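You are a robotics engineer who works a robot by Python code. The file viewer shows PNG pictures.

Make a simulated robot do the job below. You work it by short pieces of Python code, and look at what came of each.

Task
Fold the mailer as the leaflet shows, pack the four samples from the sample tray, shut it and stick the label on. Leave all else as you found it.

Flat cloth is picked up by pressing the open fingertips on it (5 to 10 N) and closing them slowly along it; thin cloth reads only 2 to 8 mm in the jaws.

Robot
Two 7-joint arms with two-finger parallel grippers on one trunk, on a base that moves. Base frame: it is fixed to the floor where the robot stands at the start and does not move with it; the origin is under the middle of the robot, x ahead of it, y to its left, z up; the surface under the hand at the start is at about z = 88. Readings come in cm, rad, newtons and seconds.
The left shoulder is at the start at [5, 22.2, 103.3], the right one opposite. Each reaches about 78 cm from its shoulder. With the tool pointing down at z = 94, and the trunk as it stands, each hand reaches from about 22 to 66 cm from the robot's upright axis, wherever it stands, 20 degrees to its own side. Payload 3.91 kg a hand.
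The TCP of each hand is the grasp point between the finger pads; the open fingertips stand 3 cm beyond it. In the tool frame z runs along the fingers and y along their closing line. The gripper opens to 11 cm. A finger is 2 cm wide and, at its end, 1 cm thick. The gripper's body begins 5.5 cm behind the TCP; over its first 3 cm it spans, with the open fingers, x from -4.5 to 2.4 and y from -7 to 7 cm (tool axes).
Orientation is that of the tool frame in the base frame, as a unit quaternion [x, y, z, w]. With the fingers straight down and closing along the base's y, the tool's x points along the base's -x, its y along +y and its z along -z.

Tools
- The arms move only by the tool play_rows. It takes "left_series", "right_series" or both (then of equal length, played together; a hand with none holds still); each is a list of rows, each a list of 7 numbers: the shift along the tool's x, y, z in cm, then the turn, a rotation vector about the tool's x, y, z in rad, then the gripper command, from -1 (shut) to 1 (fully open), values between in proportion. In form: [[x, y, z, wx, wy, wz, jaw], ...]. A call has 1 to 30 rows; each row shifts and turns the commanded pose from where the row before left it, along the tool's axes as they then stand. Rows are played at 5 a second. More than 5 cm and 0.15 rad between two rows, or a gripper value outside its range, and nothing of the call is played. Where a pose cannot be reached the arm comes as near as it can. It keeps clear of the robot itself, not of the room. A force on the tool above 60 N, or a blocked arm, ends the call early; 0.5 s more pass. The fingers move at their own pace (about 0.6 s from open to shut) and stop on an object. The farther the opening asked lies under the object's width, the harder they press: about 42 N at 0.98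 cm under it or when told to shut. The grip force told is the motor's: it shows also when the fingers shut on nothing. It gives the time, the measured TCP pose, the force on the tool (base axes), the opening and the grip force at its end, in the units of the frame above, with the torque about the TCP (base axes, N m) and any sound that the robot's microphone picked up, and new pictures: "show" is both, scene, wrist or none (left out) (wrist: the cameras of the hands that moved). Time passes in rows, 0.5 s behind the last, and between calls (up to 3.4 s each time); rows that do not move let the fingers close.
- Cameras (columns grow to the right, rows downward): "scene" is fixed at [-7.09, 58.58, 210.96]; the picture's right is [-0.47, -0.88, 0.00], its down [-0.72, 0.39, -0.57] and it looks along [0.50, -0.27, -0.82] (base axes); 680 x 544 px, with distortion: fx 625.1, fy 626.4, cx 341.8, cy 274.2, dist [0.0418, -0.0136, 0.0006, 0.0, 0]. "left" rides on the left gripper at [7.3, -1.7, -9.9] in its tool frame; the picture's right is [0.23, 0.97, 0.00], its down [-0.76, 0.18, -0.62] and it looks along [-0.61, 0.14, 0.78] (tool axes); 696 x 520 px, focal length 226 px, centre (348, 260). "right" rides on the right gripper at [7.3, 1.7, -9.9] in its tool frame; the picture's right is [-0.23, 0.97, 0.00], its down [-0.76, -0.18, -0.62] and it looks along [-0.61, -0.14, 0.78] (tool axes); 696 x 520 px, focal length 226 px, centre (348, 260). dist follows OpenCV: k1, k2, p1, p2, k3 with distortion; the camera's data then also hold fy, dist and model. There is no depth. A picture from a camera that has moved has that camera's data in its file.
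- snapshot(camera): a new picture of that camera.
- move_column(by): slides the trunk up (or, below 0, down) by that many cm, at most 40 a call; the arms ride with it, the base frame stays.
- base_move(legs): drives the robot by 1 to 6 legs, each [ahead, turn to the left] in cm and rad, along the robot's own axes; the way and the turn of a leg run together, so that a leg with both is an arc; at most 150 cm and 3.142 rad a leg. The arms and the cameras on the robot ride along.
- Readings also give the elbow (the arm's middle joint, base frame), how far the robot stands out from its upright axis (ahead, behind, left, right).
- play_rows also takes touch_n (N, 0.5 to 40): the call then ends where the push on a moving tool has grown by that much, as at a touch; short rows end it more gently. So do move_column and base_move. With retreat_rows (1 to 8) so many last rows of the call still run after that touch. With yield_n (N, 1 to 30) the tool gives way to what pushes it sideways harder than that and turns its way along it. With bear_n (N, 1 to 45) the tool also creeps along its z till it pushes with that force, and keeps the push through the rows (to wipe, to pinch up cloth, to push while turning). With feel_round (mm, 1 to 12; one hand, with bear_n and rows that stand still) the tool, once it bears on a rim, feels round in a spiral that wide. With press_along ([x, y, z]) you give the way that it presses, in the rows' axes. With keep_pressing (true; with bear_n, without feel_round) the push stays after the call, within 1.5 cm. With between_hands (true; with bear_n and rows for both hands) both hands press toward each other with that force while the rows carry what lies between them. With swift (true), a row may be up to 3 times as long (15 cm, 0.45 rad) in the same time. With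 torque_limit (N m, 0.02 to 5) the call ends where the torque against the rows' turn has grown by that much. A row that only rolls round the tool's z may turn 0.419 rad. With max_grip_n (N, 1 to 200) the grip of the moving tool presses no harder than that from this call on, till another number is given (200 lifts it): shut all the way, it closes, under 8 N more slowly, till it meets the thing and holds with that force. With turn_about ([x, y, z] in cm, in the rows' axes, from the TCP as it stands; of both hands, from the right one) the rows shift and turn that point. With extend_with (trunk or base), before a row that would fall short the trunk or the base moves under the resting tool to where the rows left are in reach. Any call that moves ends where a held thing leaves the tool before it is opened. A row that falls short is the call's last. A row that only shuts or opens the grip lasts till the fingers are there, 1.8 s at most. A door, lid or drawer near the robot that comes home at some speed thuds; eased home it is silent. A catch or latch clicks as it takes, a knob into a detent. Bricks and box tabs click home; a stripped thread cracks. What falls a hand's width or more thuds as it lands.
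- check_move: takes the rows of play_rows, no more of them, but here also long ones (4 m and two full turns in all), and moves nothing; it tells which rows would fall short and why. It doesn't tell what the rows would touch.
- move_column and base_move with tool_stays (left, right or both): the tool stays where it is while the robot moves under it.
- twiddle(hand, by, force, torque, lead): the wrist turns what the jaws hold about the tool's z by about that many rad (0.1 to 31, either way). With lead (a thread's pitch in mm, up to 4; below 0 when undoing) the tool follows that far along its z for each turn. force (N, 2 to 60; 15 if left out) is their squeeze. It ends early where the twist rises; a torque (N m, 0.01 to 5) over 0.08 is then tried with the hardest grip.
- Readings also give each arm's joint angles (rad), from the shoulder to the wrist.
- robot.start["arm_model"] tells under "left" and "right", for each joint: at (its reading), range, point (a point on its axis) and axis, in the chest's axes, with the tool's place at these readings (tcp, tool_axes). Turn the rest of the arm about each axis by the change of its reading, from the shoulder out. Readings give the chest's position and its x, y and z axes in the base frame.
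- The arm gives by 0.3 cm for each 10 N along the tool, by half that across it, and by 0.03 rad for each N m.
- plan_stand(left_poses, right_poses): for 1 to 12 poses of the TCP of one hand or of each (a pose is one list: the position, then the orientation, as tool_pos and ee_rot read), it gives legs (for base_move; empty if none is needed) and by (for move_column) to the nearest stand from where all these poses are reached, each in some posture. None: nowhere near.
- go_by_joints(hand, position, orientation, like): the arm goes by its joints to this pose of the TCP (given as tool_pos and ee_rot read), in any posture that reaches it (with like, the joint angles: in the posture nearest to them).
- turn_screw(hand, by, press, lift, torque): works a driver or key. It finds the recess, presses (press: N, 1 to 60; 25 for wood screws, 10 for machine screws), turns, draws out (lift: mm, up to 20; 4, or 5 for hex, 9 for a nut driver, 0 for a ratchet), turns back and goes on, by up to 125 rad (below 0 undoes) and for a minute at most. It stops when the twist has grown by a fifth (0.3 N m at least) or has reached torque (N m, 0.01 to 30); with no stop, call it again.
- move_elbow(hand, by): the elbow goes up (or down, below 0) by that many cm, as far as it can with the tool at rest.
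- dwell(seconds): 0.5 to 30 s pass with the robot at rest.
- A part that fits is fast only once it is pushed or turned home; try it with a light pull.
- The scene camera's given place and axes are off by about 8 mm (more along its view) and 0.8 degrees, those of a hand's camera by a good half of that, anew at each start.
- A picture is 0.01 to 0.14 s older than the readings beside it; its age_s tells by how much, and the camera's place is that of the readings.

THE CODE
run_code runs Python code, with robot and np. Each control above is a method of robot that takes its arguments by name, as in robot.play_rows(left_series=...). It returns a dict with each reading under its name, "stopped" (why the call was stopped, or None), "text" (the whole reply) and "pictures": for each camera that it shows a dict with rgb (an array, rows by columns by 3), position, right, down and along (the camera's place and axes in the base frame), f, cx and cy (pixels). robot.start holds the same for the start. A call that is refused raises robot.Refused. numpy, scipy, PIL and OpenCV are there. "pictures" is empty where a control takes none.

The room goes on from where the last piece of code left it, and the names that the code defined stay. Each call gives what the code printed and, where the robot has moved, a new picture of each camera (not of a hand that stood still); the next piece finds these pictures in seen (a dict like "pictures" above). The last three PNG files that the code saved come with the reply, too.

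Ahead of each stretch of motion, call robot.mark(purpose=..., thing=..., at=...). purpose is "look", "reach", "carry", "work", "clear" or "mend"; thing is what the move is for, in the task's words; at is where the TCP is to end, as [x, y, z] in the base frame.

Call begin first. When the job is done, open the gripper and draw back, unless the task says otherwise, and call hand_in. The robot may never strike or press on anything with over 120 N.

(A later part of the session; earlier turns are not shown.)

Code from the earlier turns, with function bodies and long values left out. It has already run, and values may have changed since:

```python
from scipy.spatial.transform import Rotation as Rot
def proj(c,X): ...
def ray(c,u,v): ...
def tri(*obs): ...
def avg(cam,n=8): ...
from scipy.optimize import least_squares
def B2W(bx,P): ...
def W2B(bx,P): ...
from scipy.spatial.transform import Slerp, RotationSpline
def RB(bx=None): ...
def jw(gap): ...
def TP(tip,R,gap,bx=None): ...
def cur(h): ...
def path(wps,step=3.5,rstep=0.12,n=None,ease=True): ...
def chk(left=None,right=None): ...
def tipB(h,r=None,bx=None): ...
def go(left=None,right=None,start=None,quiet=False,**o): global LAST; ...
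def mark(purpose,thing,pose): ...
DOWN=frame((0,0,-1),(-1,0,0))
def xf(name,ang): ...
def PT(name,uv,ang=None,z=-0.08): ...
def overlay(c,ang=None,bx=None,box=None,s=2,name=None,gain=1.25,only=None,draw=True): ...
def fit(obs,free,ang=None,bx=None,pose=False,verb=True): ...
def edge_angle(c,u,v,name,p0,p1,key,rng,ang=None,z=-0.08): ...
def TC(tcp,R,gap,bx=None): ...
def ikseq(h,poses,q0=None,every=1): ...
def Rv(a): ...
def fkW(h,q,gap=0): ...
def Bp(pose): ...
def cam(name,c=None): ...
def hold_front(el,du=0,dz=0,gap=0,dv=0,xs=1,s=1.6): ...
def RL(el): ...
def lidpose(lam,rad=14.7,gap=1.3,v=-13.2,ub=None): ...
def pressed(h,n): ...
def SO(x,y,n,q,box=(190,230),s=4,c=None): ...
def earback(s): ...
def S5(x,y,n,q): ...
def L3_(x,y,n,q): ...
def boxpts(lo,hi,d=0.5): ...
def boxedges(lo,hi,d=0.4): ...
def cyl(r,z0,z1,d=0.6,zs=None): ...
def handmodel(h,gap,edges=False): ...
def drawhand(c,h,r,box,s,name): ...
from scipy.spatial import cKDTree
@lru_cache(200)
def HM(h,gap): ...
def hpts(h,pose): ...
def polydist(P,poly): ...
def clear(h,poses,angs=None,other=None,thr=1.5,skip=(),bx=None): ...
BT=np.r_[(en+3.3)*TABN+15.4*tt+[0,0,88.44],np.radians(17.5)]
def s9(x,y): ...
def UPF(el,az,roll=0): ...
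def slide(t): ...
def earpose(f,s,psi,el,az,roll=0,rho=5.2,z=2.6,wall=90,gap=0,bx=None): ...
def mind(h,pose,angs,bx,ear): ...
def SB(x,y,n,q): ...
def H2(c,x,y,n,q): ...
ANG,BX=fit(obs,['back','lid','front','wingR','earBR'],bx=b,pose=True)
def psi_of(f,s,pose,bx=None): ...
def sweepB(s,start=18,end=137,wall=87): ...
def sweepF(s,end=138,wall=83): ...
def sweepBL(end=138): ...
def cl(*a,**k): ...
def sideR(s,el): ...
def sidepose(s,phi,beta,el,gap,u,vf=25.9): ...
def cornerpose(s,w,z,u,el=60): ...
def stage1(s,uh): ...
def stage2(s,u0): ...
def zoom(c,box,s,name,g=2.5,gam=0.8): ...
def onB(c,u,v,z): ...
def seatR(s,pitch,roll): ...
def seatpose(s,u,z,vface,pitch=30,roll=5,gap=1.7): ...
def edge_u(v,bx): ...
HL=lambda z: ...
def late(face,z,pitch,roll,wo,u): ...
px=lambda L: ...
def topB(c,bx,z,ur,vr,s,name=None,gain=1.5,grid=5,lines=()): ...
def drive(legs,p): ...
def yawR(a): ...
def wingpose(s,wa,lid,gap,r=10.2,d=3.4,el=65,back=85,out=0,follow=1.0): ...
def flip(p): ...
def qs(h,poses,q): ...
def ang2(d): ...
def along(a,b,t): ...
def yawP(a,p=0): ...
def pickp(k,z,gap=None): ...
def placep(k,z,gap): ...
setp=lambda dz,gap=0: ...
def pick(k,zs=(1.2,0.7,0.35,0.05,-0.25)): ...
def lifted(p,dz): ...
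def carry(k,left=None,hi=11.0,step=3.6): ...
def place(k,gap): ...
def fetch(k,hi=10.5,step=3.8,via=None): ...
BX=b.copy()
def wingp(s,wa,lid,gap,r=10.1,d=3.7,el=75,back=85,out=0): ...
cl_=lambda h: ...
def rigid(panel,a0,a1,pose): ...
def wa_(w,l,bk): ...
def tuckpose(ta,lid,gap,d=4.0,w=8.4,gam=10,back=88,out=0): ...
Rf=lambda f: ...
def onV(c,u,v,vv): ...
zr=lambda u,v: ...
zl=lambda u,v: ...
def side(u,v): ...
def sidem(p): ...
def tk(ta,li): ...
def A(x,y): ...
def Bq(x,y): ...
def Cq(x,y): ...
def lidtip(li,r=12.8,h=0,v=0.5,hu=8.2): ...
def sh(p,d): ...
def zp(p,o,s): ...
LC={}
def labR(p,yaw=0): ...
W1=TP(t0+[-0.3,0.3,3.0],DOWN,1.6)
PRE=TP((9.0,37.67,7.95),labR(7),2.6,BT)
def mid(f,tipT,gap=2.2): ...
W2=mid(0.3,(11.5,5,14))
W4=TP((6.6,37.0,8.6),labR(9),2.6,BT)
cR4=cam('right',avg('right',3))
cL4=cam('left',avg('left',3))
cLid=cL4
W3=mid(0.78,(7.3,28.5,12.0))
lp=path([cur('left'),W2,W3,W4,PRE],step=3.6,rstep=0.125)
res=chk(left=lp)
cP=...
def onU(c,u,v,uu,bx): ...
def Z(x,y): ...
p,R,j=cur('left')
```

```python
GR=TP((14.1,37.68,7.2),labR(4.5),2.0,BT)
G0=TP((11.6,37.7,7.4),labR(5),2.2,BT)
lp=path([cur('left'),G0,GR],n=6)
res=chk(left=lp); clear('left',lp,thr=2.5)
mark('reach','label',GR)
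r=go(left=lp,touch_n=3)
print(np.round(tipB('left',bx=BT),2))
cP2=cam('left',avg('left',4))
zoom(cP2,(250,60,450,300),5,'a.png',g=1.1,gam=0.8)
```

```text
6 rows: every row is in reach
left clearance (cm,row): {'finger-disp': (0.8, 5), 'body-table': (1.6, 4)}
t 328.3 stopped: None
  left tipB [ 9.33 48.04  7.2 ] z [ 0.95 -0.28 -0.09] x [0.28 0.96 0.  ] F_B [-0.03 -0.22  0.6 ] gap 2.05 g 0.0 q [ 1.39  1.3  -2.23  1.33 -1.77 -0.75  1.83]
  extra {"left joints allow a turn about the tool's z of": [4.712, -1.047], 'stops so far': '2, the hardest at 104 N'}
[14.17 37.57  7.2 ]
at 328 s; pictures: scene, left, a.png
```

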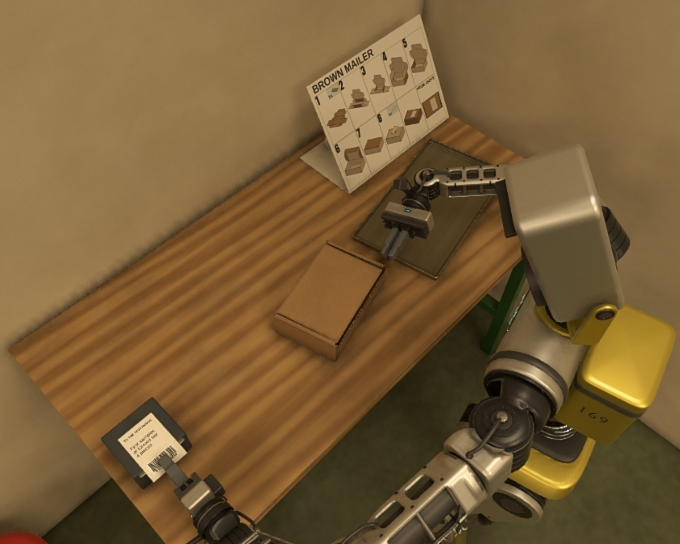

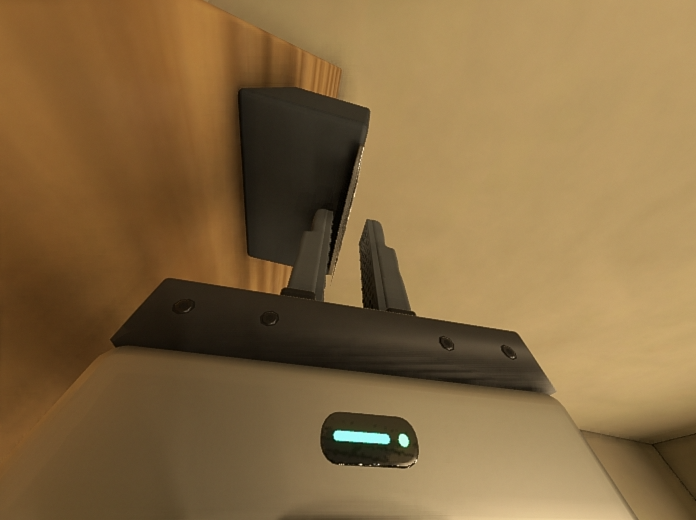

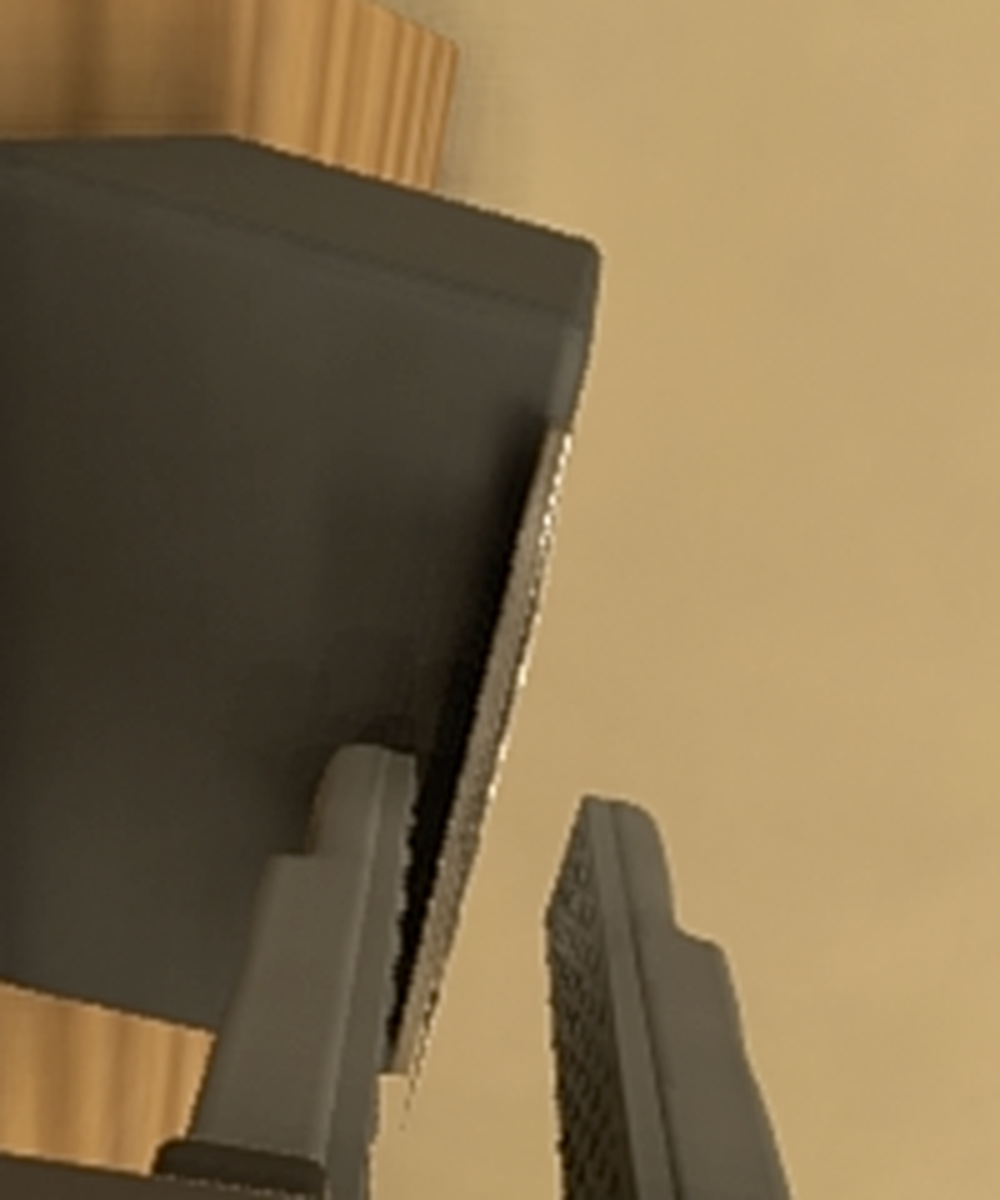

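```python
Lc=cur('left'); g1=(Lc[0],Lc[1],-1.0)
mark('reach','label',g1)
r=go(left=[g1,g1],max_grip_n=24)
cP2=cam('left',avg('left',3))
zoom(cP2,(250,60,450,300),4,'a.png',g=1.1,gam=0.8)
Lc=cur('left')
def shT(p,d,dp=0):
    # shift in table frame, pitch about the fingertip
    R=RB(BT)@Rot.from_rotvec([0,np.radians(dp),0]).as_matrix()@RB(BT).T@p[1]
    tip=p[0]+3*p[1][:,2]+RB(BT)@np.array(d,float)
    return (tip-3*R[:,2],R,p[2])
lp=[shT(Lc,(0.0,0,0.25)),shT(Lc,(0.0,0,0.6),0.5),shT(Lc,(0.03,0,1.0),1.0),shT(Lc,(0.08,0,1.4),1.5)]
mark('work','label',lp[-1])
r=go(left=lp,touch_n=4)
print(np.round(tipB('left',bx=BT),2))
cP3=cam('left',avg('left',3)); cs4=cam('scene',avg('scene',3))
zoom(cP3,(250,60,450,300),4,'b.png',g=1.1,gam=0.8)
zoom(cs4,(90,385,230,525),7,'c.png',g=1.2,gam=1.0)
```

```text
t 329.6 stopped: None
  left tipB [ 9.51 48.1   7.48] z [ 0.96 -0.28 -0.07] x [0.28 0.96 0.  ] F_B [0.   0.72 2.8 ] gap 0.0 g 22.4 q [ 1.38  1.29 -2.22  1.32 -1.75 -0.78  1.83]
  extra {'left_mean force': [-0.03, 0.25, 0.94], 'right_mean force': [0.06, 0.3, 0.08], "left joints allow a turn about the tool's z of": [4.712, -1.047], 'stops so far': '2, the hardest at 104 N'}
t 330.8 stopped: None
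  left tipB [ 9.49 47.97  8.53] z [ 0.95 -0.28 -0.11] x [0.28 0.96 0.  ] F_B [-0.14  0.69  0.2 ] gap 0.0 g 21.7 q [ 1.49  1.35 -2.24  1.4  -1.82 -0.65  1.85]
  extra {"left joints allow a turn about the tool's z of": [4.887, -1.047], 'stops so far': '2, the hardest at 104 N'}
[14.35 37.55  8.53]
at 331 s; pictures: scene, left, a.png, b.png, c.png
```

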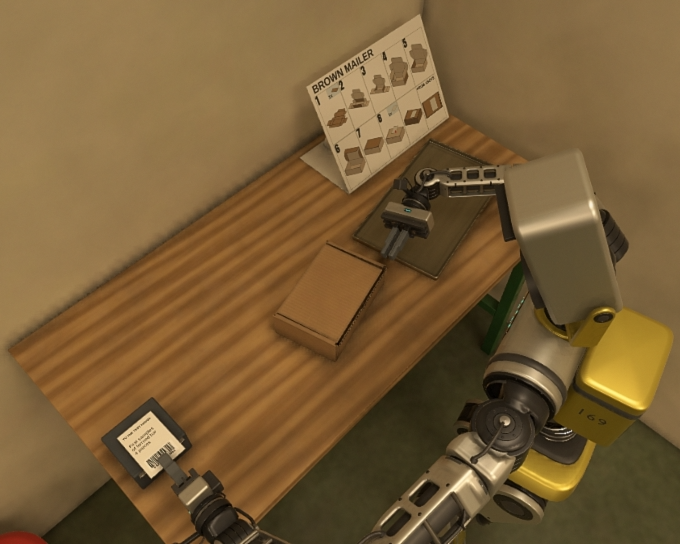

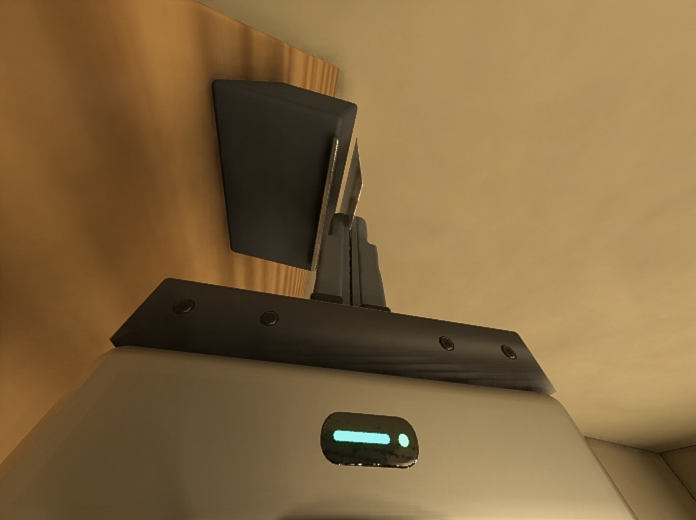

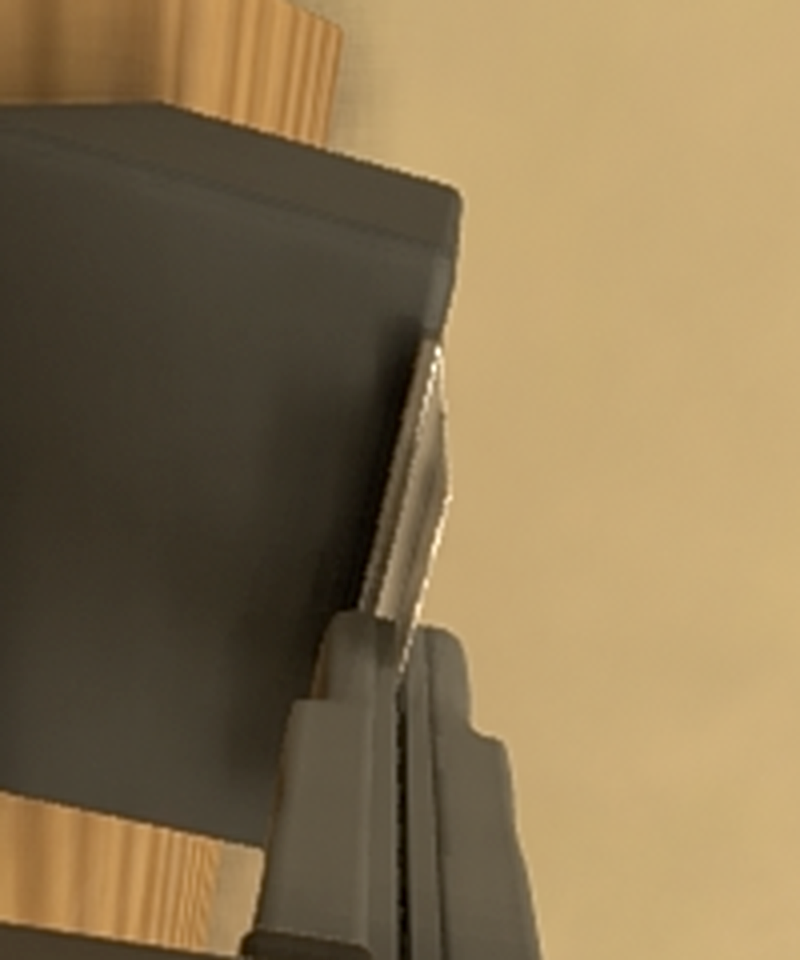

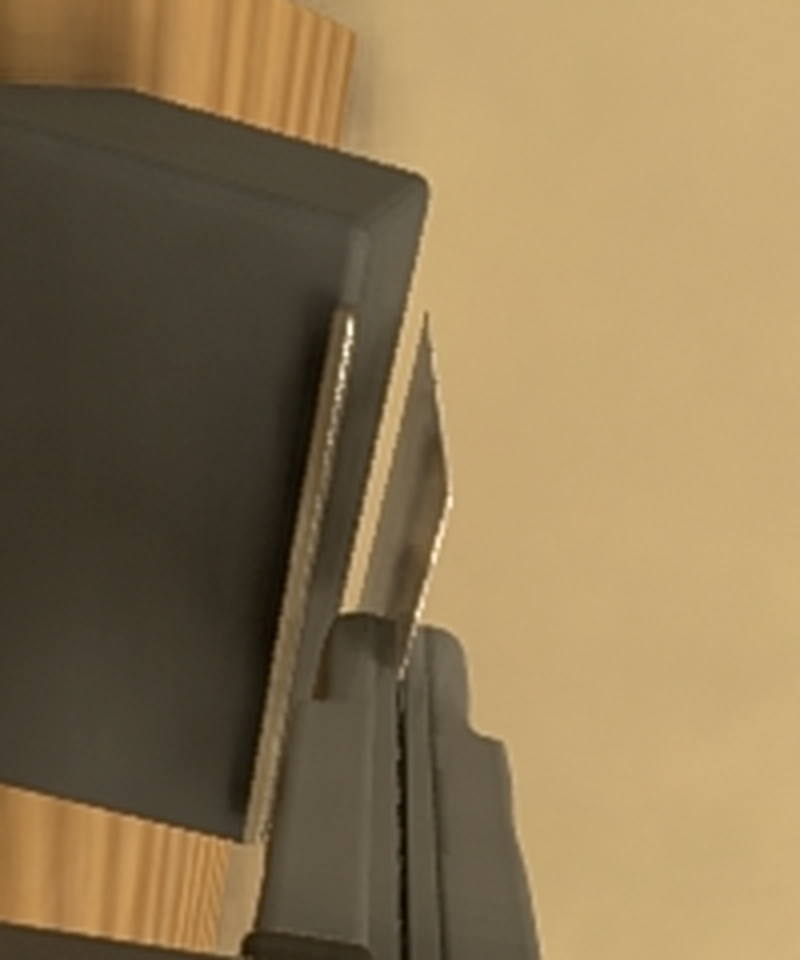

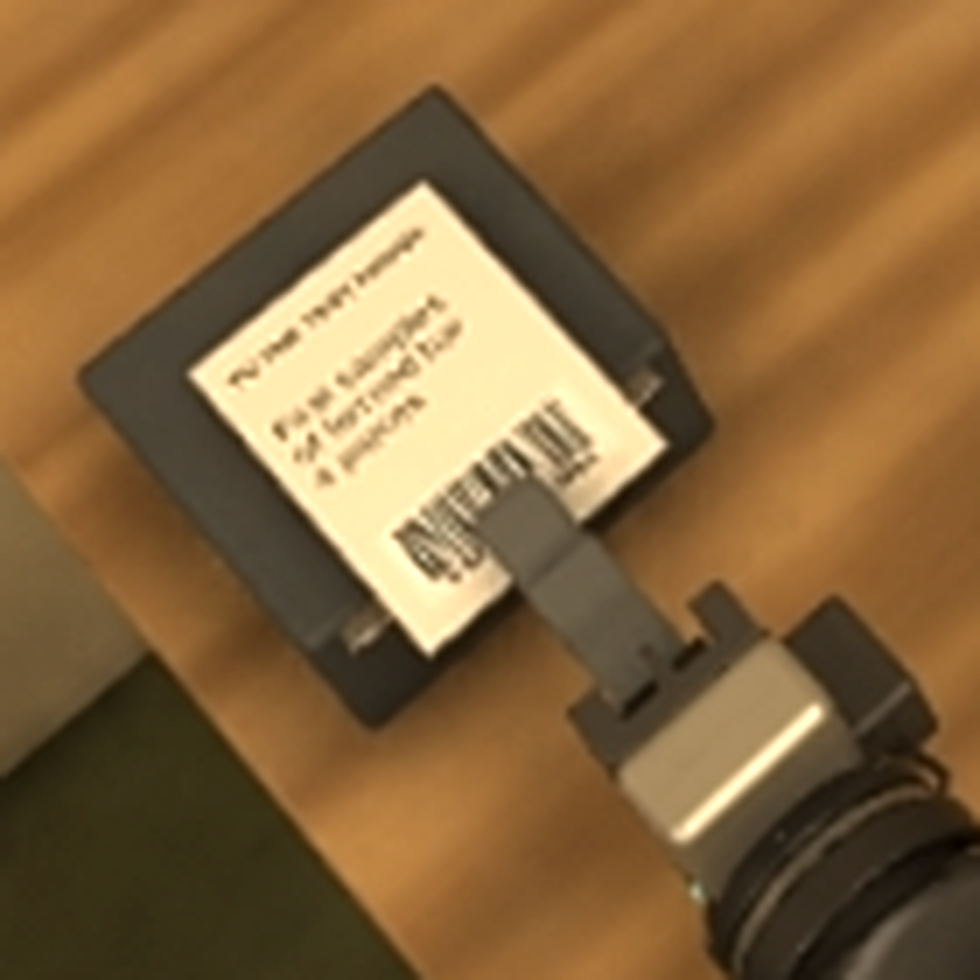

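```python
cs4=cam('scene',avg('scene',8))
pL,RL,_=cur('left')
def S7(x,y): return (90+x/7-0.5,385+y/7-0.5)
def L4z(x,y): return (250+x/4-0.5,60+y/4-0.5)
obsS={'BL':S7(186,374),'BR':S7(424,179),'FR':S7(669,444),'FL':S7(431,659)}
obsL={'FL':L4z(452,502),'BL':L4z(427,312)}
def labcorn(x):
    # label in tool frame: x=[ox,oy,oz,rx,ry,rz,len,wid]; origin = middle of near edge
    R=Rot.from_rotvec(x[3:6]).as_matrix(); L,W=x[6],x[7]
    return {k:x[:3]+R@np.array(v) for k,v in dict(FL=(W/2,0,0),FR=(-W/2,0,0),BL=(W/2,0,L),BR=(-W/2,0,L)).items()}
bias=np.array([1.5,3.8])
def f(x):
    C={k:pL+RL@v for k,v in labcorn(x[:8]).items()}
    e=[proj(cs4,C[k])+x[8:10]-obsS[k] for k in obsS]+[(proj(cP3,C[k])+bias*(1 if k=='FL' else 0.8)-obsL[k])*0.7 for k in obsL]
    for (a,b),pt in[(('BL','BR'),L4z(361,612)),(('FL','FR'),L4z(400,678))]:
        A_,B_=proj(cP3,C[a])+bias*0.9,proj(cP3,C[b])+bias*0.9; n=np.array([-(B_-A_)[1],(B_-A_)[0]]); n/=np.linalg.norm(n); e.append([0.7*n@(np.array(pt)-A_)])
    e.append(x[8:10]*0.5); e.append([(x[6]-11.5)*2,(x[7]-7.65)*2])
    return np.concatenate(e)
so=least_squares(f,[0,0,1.4,0,0,0,11.5,7.65,0,0]); XL=so.x[:8]
print(np.round(so.x,3),np.degrees(so.x[3:6]).round(1),np.round(so.fun,1))
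print({k:v.round(2).tolist() for k,v in labcorn(XL).items()})
print({k:W2B(BT,pL+RL@v).round(2).tolist() for k,v in labcorn(XL).items()})
topB(cs4,BX,7.3,(-11,11),(-15,15),36,'a.png')
topB(cLid,BX,7.3,(-11,11),(-15,15),36,'b.png')
```

```text
[-0.22  0.14  1.41  0.01  0.01  0.   11.63  7.71 -1.44  0.15] [0.3 0.7 0.1] [ 0.   0.2 -0.4  0.2  0.4 -0.   0.3 -0.4 -0.1 -0.3  0.1  0.3 -0.1  0.3 -0.7  0.1  0.3  0.1]
{'FL': [3.64, 0.14, 1.36], 'FR': [-4.08, 0.13, 1.46], 'BL': [3.78, 0.09, 12.99], 'BR': [-3.93, 0.08, 13.08]}
{'FL': [12.75, 41.19, 8.86], 'FR': [12.81, 33.48, 8.82], 'BL': [24.29, 41.3, 7.53], 'BR': [24.36, 33.59, 7.49]}
at 331 s; pictures: a.png, b.png
```

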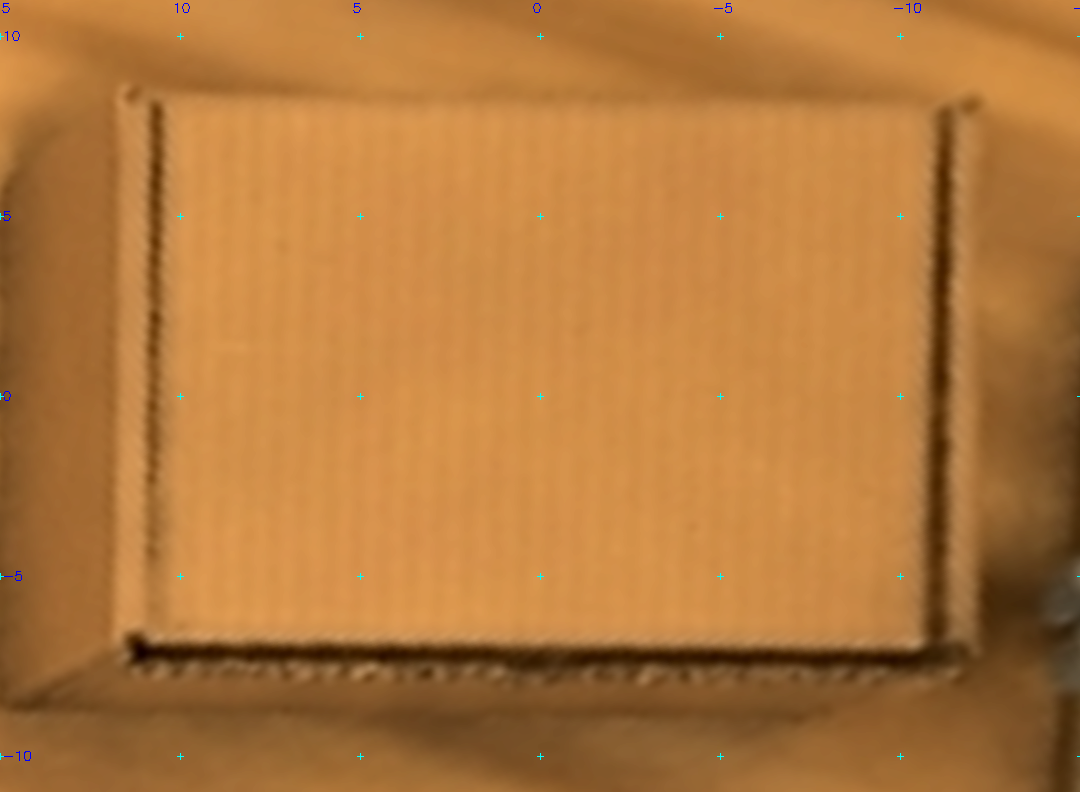

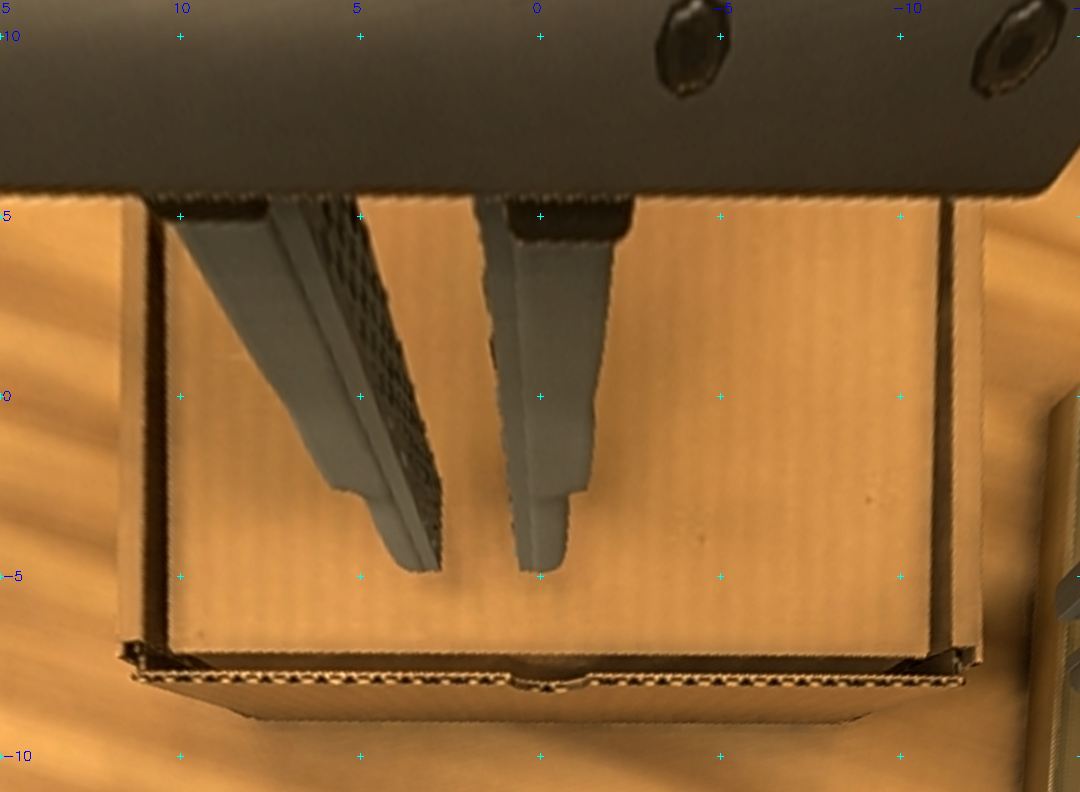

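```python
BXold=BX.copy()
BX[:2]=B2W(BXold,np.array([0.15,-0.25,0]))[:2]; BX[3]+=np.radians(-0.5)
ANG.update(lid=94.3,back=88,tuck=84)
LCn=labcorn(XL); farT=(LCn['BL']+LCn['BR'])/2
def labpose(far,p,gap=0):
    R=RB()@labR(p,-0.7); return (B2W(BX,np.array(far,float))-R@farT,R,jw(gap))
def labpts(pose):
    a=np.linspace(0,1,8); C=LCn
    P=np.array([(C['FL']*(1-s)+C['FR']*s)*(1-t)+(C['BL']*(1-s)+C['BR']*s)*t for s in a for t in a]); return pose[0]+P@pose[1].T
Lc=cur('left')
HOV=labpose((6.05,-1.9,8.9),8.3)
C1=shT(Lc,(-0.2,-0.6,2.6))
C3=labpose((6.0,3.5,11.0),8)
Rm=Slerp([0,1],Rot.from_matrix([C1[1],C3[1]]))
C2=((C1[0]+C3[0])/2+[0,0,1.5]+RB()@np.array([1.0,0,0]),Rm(0.5).as_matrix(),-1.0)
lp=path([Lc,C1,C2,C3,HOV],step=3.0)
n=max(len(lp),22); lp=path([Lc,C1,C2,C3,HOV],n=n,step=3.0)
Rc=cur('right')
RH=TP((3.9,-1.9,13.0),DOWN,0)
Rr=Slerp([0,1],Rot.from_matrix([Rc[1],RH[1]]))
def rmid(f,tip,gap):
    R=Rr(f).as_matrix(); return (B2W(BX,np.array(tip,float))-3*R[:,2],R,jw(gap))
rp=path([Rc,rmid(0.25,(-4.0,-13.0,12.5),0.6),rmid(0.75,(1.5,-7,14.5),0),RH],n=n)
print(n); res=chk(left=lp,right=rp)
clear('left',lp,other=rp,thr=3); clear('right',rp,other=lp,thr=3)
print('label-right hand',min(cKDTree(np.vstack(list(hpts('right',b).values()))).query(labpts(a))[0].min() for a,b in zip(lp,rp)).round(1))
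print('label min z',[round(W2B(BX,labpts(a))[:,2].min(),1) for a in lp])
print('hover tip',np.round(W2B(BX,HOV[0]+3*HOV[1][:,2]),2))
ikseq('left',lp,every=4); ikseq('right',rp,every=4)
```

```text
22
22 rows: every row is in reach
left clearance (cm,row): {'finger-disp': (1.3, 0), 'body-front': (2.0, 14), 'body-earFL': (2.1, 14), 'body-outL': (2.2, 14), 'finger-front': (2.2, 21), 'finger-lid': (2.4, 21), 'body-stripL': (2.6, 14), 'finger-tuck': (2.6, 21), 'body-innL': (2.8, 14)}
right clearance (cm,row): {'finger-outR': (1.6, 0), 'finger-stripR': (1.6, 0), 'finger-earFR': (2.0, 0), 'finger-front': (2.2, 0), 'finger-innR': (2.2, 0), 'finger-lid': (2.8, 0), 'finger-wingR': (2.8, 0)}
label-right hand 2.8
label min z [np.float64(8.6), np.float64(10.4), np.float64(11.0), np.float64(11.4), np.float64(11.6), np.float64(11.8), np.float64(11.9), np.float64(12.0), np.float64(12.0), np.float64(12.1), np.float64(12.0), np.float64(12.0), np.float64(11.9), np.float64(11.8), np.float64(11.7), np.float64(11.6), np.float64(11.4), np.float64(11.2), np.float64(11.0), np.float64(10.3), np.float64(9.4), np.float64(8.9)]
hover tip [-3.89 -1.7  10.27]
0 [ 0.9   1.41 -1.48  1.43 -2.02 -0.51  1.92] err 0.0 0.00 mg 0.84 elbowB [-36.  54.  28.] wristB [-12.  54.  12.] d 46.8
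4 [ 0.39  1.47 -0.9   1.87 -1.14 -0.41  0.96] err 0.0 0.00 mg 0.64 elbowB [-39.  54.  28.] wristB [-15.  44.  15.] d 37.9
8 [ 0.34  1.27 -0.82  2.15 -0.56 -0.69  0.18] err 0.0 0.00 mg 0.36 elbowB [-37.  53.  23.] wristB [-17.  33.  16.] d 31.3
12 [ 0.2   0.8  -0.71  2.29 -0.51 -0.99 -0.36] err 0.0 0.00 mg 0.22 elbowB [-36.  45.  11.] wristB [-21.  21.  16.] d 27.8
16 [ 0.08  0.27 -0.79  2.25 -0.82 -1.12 -0.67] err 0.0 0.00 mg 0.27 elbowB [-39.  32.   3.] wristB [-24.  10.  16.] d 29.0
20 [ 0.18  0.03 -1.04  1.97 -1.05 -1.27 -0.54] err 0.0 0.00 mg 0.43 elbowB [-37.  24.   3.] wristB [-26.  -0.  14.] d 35.8
21 [ 0.2   0.01 -1.05  1.93 -1.06 -1.28 -0.52] err 0.0 0.00 mg 0.41 elbowB [-36.  23.   3.] wristB [-26.  -1.  13.] d 36.8
0 [ 0.76  0.97 -1.    1.5  -0.56  1.19 -1.46] err 0.0 0.00 mg 0.82 elbowB [-33. -43.  19.] wristB [ -6. -34.  14.] d 45.5
4 [ 1.15  0.85 -1.26  1.29 -0.65  1.42 -1.61] err 0.0 0.00 mg 0.58 elbowB [-27. -41.  24.] wristB [  1. -33.  21.] d 49.1
8 [ 1.41  0.7  -1.45  1.19 -0.78  1.54 -1.79] err 0.0 0.00 mg 0.46 elbowB [-22. -38.  28.] wristB [  4. -27.  27.] d 50.7
12 [ 1.58  0.5  -1.58  1.1  -0.94  1.6  -1.97] err 0.0 0.00 mg 0.40 elbowB [-19. -33.  32.] wristB [  7. -20.  32.] d 52.0
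16 [ 1.67  0.31 -1.65  1.04 -1.14  1.6  -2.15] err 0.0 0.00 mg 0.40 elbowB [-17. -28.  35.] wristB [  7. -11.  35.] d 52.8
20 [ 1.71  0.15 -1.71  1.08 -1.36  1.54 -2.25] err 0.0 0.00 mg 0.47 elbowB [-16. -23.  36.] wristB [ 4. -3. 35.] d 52.3
21 [ 1.71  0.14 -1.71  1.08 -1.39  1.53 -2.26] err 0.0 0.00 mg 0.48 elbowB [-16. -23.  36.] wristB [ 4. -2. 35.] d 52.2
at 331 s; pictures: scene
```

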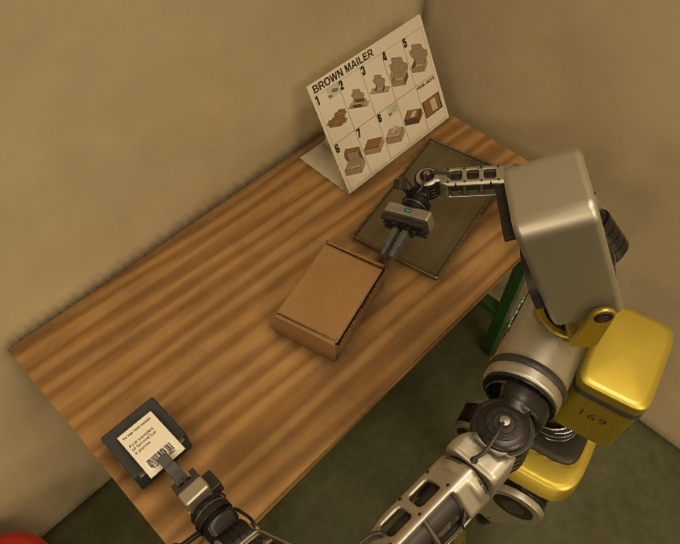

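```python
lf=np.array([onB(cs4,349,193,-0.2),onB(cs4,448,118,-0.2)]); print('leaflet foot',lf.round(1))
C3=labpose((5.1,3.5,11.2),8)
C2=((C1[0]+C3[0])/2+[0,0,2.0]+RB()@np.array([0.2,0,0]),Rm(0.5).as_matrix(),-1.0)
lp=path([Lc,C1,C2,C3,HOV],n=22,step=3.0)
P=W2B(BX,np.vstack([np.vstack(list(hpts('right',b).values())) for b in rp]))[:,:2]
seg=np.linspace(lf[0,:2],lf[1,:2],60); dl=cKDTree(seg).query(P)[0].min(); print('right hand to leaflet foot (plan view)',dl.round(1))
res=chk(left=lp,right=rp); o=clear('left',lp,other=rp,thr=3)
if 'every row' in res['text'] and dl>4:
    mark('carry','label',HOV)
    r=go(left=lp,right=rp)
    cs4=cam('scene',avg('scene',4)); cR4=cam('right',avg('right',3)); cL4=cam('left',avg('left',3))
    tgt=[np.array([(6.05,1.95),(6.05,-5.75),(-5.55,-5.75),(-5.55,1.95),(6.05,1.95)])]
    zoom(cs4,(260,210,420,380),6,'a.png',g=1.2,gam=1.0)
    zoom(cR4,(100,0,600,330),2,'b.png',g=1.0,gam=1.0)
    zoom(cL4,(200,40,500,340),4,'c.png',g=1.3,gam=0.8)
```

```text
leaflet foot [[ 13.6 -33.6  -0.2]
 [  2.1 -73.6  -0.2]]
right hand to leaflet foot (plan view) 6.0
22 rows: every row is in reach
left clearance (cm,row): {'finger-disp': (1.3, 0), 'finger-front': (2.2, 21), 'finger-lid': (2.4, 21), 'finger-tuck': (2.6, 21)}
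t 336.2 stopped: None
  left tipB [-3.8  -1.43 10.65] z [ 0.99 -0.01 -0.14] x [ 0.01  1.   -0.01] F_B [ 0.14 -0.69  0.2 ] gap 0.0 g 21.8 q [ 1.14  0.12 -1.86  1.94 -0.33 -1.93  0.21]
  right tipB [ 3.96 -1.98 12.91] z [-0.  0. -1.] x [-1. -0.  0.] F_B [-0.55 -0.48  0.6 ] gap 0.01 g 29.4 q [ 1.56  0.14 -1.44  1.08 -1.63  1.68 -2.25]
  extra {"left joints allow a turn about the tool's z of": [4.189, -3.491], "right joints allow a turn about the tool's z of": [5.236, -0.698], 'stops so far': '2, the hardest at 104 N'}
at 336 s; pictures: scene, right, left, a.png, b.png, c.png
```

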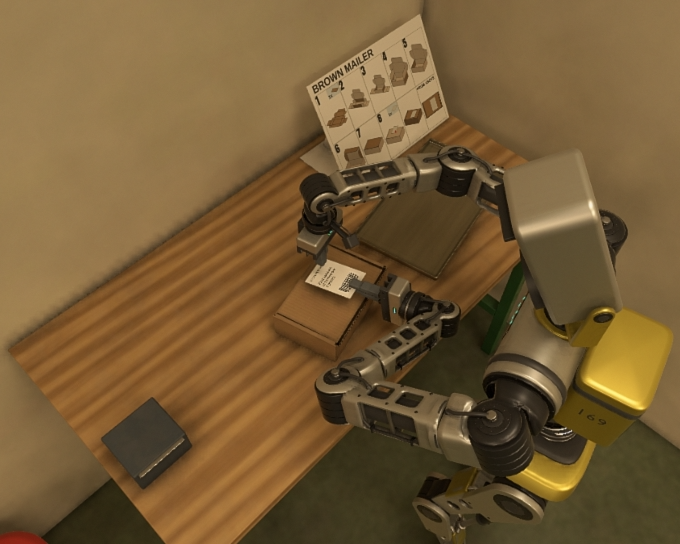

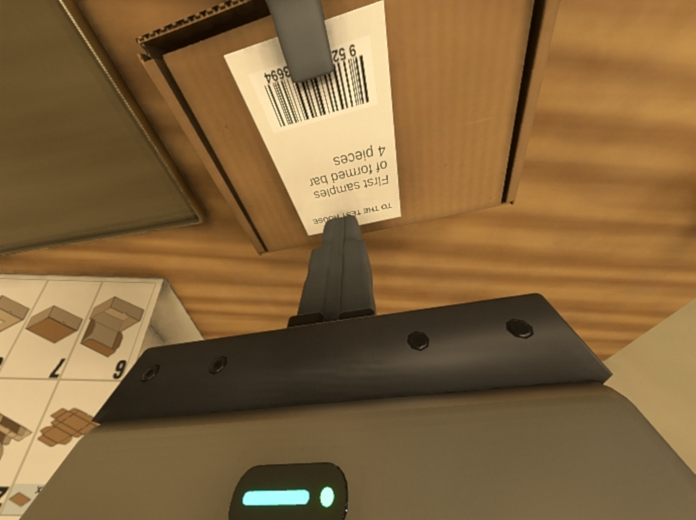

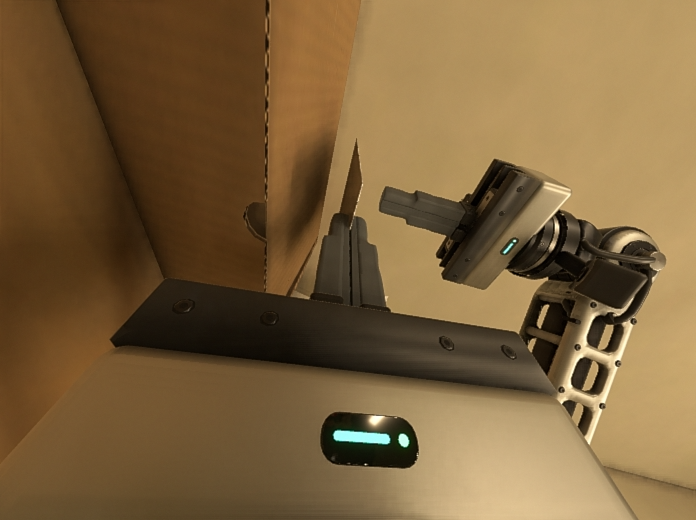

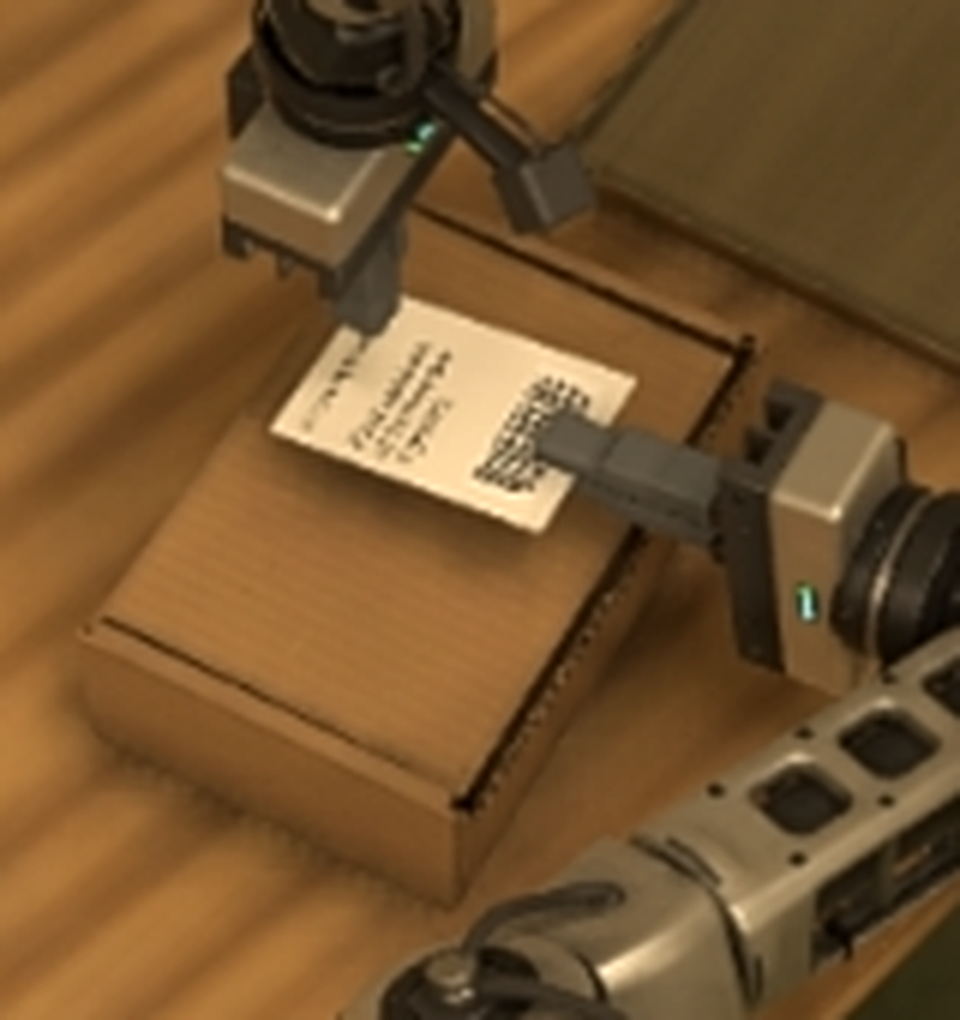

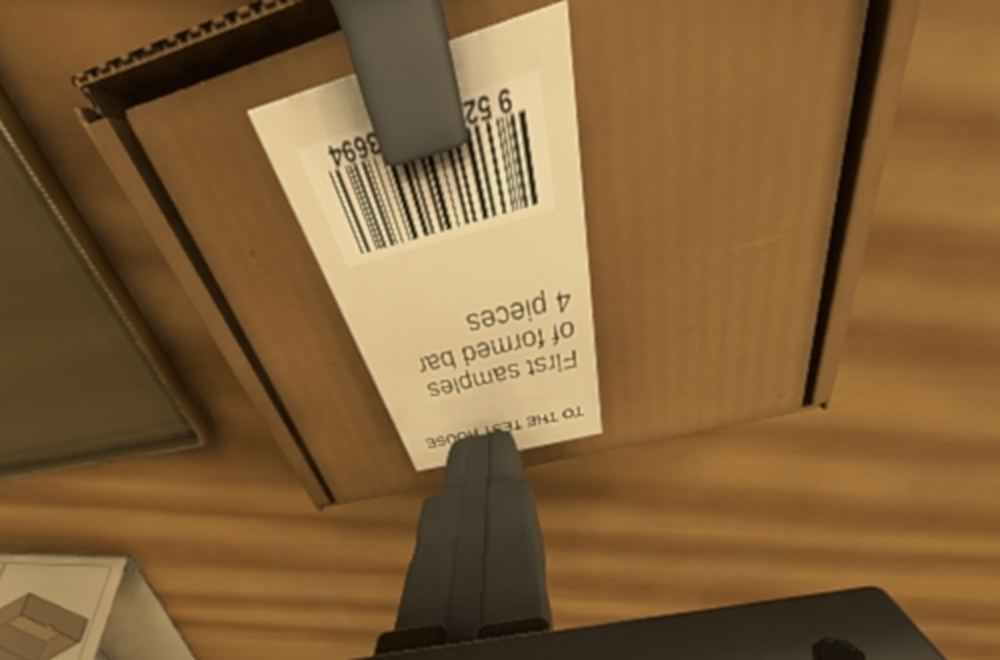

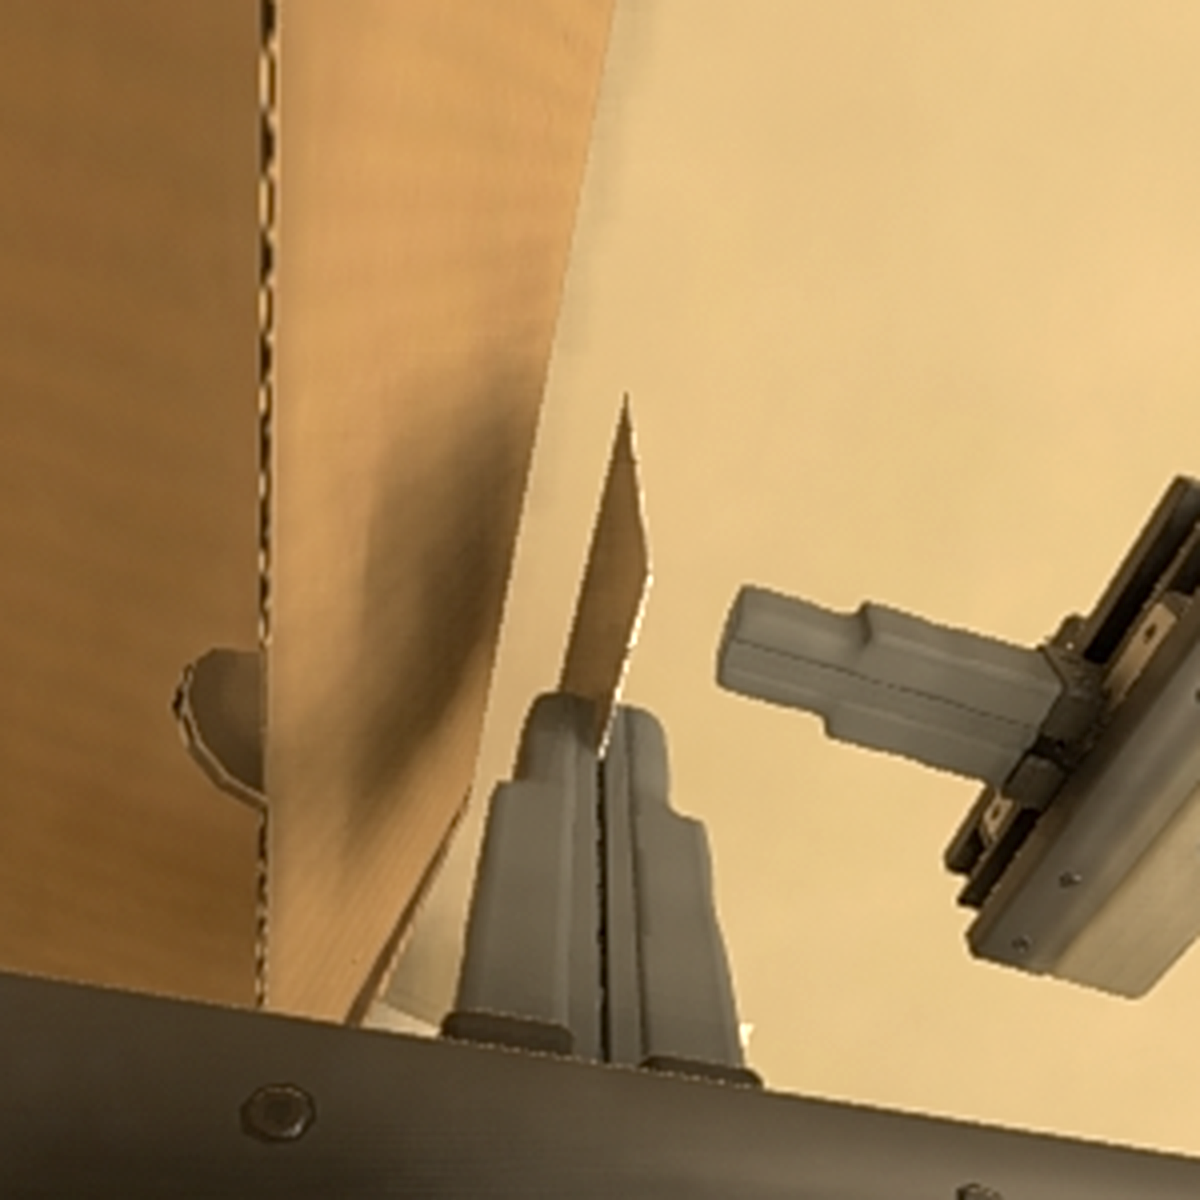

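```python
def R2z(x,y): return (100+x/2-0.5,0+y/2-0.5)
def S6(x,y): return (260+x/6-0.5,210+y/6-0.5)
def Lz(x,y): return (200+x/4-0.5,40+y/4-0.5)
pL,RL,_=cur('left')
print('model',{k:W2B(BX,pL+RL@v).round(2).tolist() for k,v in LCn.items()})
T={'FL':[(cR4,*R2z(567,1)),(cs4,*S6(540,533)),(cL4,*Lz(652,580))],
   'FR':[(cR4,*R2z(248,110)),(cs4,*S6(638,378))],
   'BL':[(cR4,*R2z(602,433)),(cs4,*S6(269,431)),(cL4,*Lz(626,393))],
   'BR':[(cR4,*R2z(417,471)),(cs4,*S6(397,294))],
   'box back left':[(cR4,*R2z(824,406)),(cs4,*S6(89,631))]}
for k,o in T.items():
    X,res=tri(*o); print(k,np.round(W2B(BX,X),2),[r_.tolist() for r_ in res])
print('box from right cam',[np.round(onB(cR4,*R2z(*p),7.35),2).tolist() for p in[(824,406),(320,510),(75,80)]])
print('lid back edge from left cam',[np.round(onU(cL4,*Lz(*p),7.9,BX),2).tolist() for p in[(613,10),(545,395),(500,640),(470,785)]])
print('front wall top from left cam',[np.round(onU(cL4,*Lz(*p),-8.0,BX),2).tolist() for p in[(268,10),(266,400),(262,950)]])
print('label BL from left cam',np.round(onU(cL4,*Lz(626,393),6.15,BX),2), np.round(onU(cL4,*Lz(561,692),6.15,BX),2))
```

```text
model {'FL': [-5.38, 2.22, 11.0], 'FR': [-5.34, -5.49, 11.02], 'BL': [6.12, 2.26, 9.26], 'BR': [6.15, -5.45, 9.28]}
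FL [-5.44  2.17 11.04] [[-0.9, 2.8], [0.5, 0.0], [0.9, -1.9]]
FR [-5.48 -5.13 11.62] [[0.2, 0.0], [0.0, -0.0]]
BL [5.92 2.13 9.32] [[-0.6, 1.3], [0.4, 0.2], [0.1, -0.8]]
BR [ 4.52 -4.68 11.15] [[1.0, -3.3], [-0.4, -1.1]]
box back left [ 7.96 11.7   7.3 ] [[-0.1, 1.1], [0.3, 0.3]]
box from right cam [[7.82, 11.66, 7.35], [7.93, -11.73, 7.35], [-7.95, -11.31, 7.35]]
lid back edge from left cam [[7.9, 8.3, 7.18], [7.9, 1.16, 7.22], [7.9, -5.5, 7.22], [7.9, -10.74, 7.1]]
front wall top from left cam [[-8.0, 6.3, 7.03], [-8.0, 3.56, 7.04], [-8.0, -3.76, 7.05]]
label BL from left cam [6.15 2.03 9.31] [ 6.15 -5.69  9.43]
at 336 s; pictures: none, as the robot has not moved
```

```python
Lc=cur('left'); Rc=cur('right')
LD=labpose((6.05,-1.9,7.25),8.3)
RD=TP((4.8,-1.9,8.6),DOWN,0)
lp=path([Lc,LD],n=6); rp=path([Rc,RD],n=6)
chk(left=lp,right=rp); clear('left',lp,other=rp,thr=2); clear('right',rp,other=lp,thr=2)
mark('carry','label',LD)
r=go(left=lp,right=rp,touch_n=2.5)
pL,RL,_=cur('left'); print('model',{k:W2B(BX,pL+RL@v).round(2).tolist() for k,v in LCn.items()})
cR4=cam('right',avg('right',3)); cL4=cam('left',avg('left',3))
zoom(cL4,(250,90,450,320),5,'c.png',g=1.3,gam=0.8)
```

```text
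6 rows: every row is in reach
left clearance (cm,row): {'finger-front': (0.5, 5), 'finger-lid': (0.8, 5), 'finger-tuck': (1.0, 5)}
right clearance (cm,row): {'finger-lid': (1.3, 5)}
t 338.5 stopped: None
  left tipB [-3.78 -1.94  8.53] z [ 0.99 -0.02 -0.15] x [0.02 1.   0.  ] F_B [-0.28  0.66  0.3 ] gap 0.0 g 21.9 q [ 1.1   0.11 -1.89  1.88 -0.35 -1.9   0.24]
  right tipB [ 4.93 -1.71  8.69] z [ 0. -0. -1.] x [-1. -0. -0.] F_B [-0.28 -0.06 -0.2 ] gap 0.01 g 28.4 q [ 1.5   0.11 -1.48  1.02 -1.68  1.6  -2.29]
  extra {"left joints allow a turn about the tool's z of": [4.014, -3.316], "right joints allow a turn about the tool's z of": [5.236, -0.698], 'stops so far': '2, the hardest at 104 N'}
model {'FL': [-5.31, 1.72, 8.93], 'FR': [-5.36, -5.99, 8.87], 'BL': [6.18, 1.66, 7.18], 'BR': [6.14, -6.05, 7.13]}
at 338 s; pictures: scene, right, left, c.png
```

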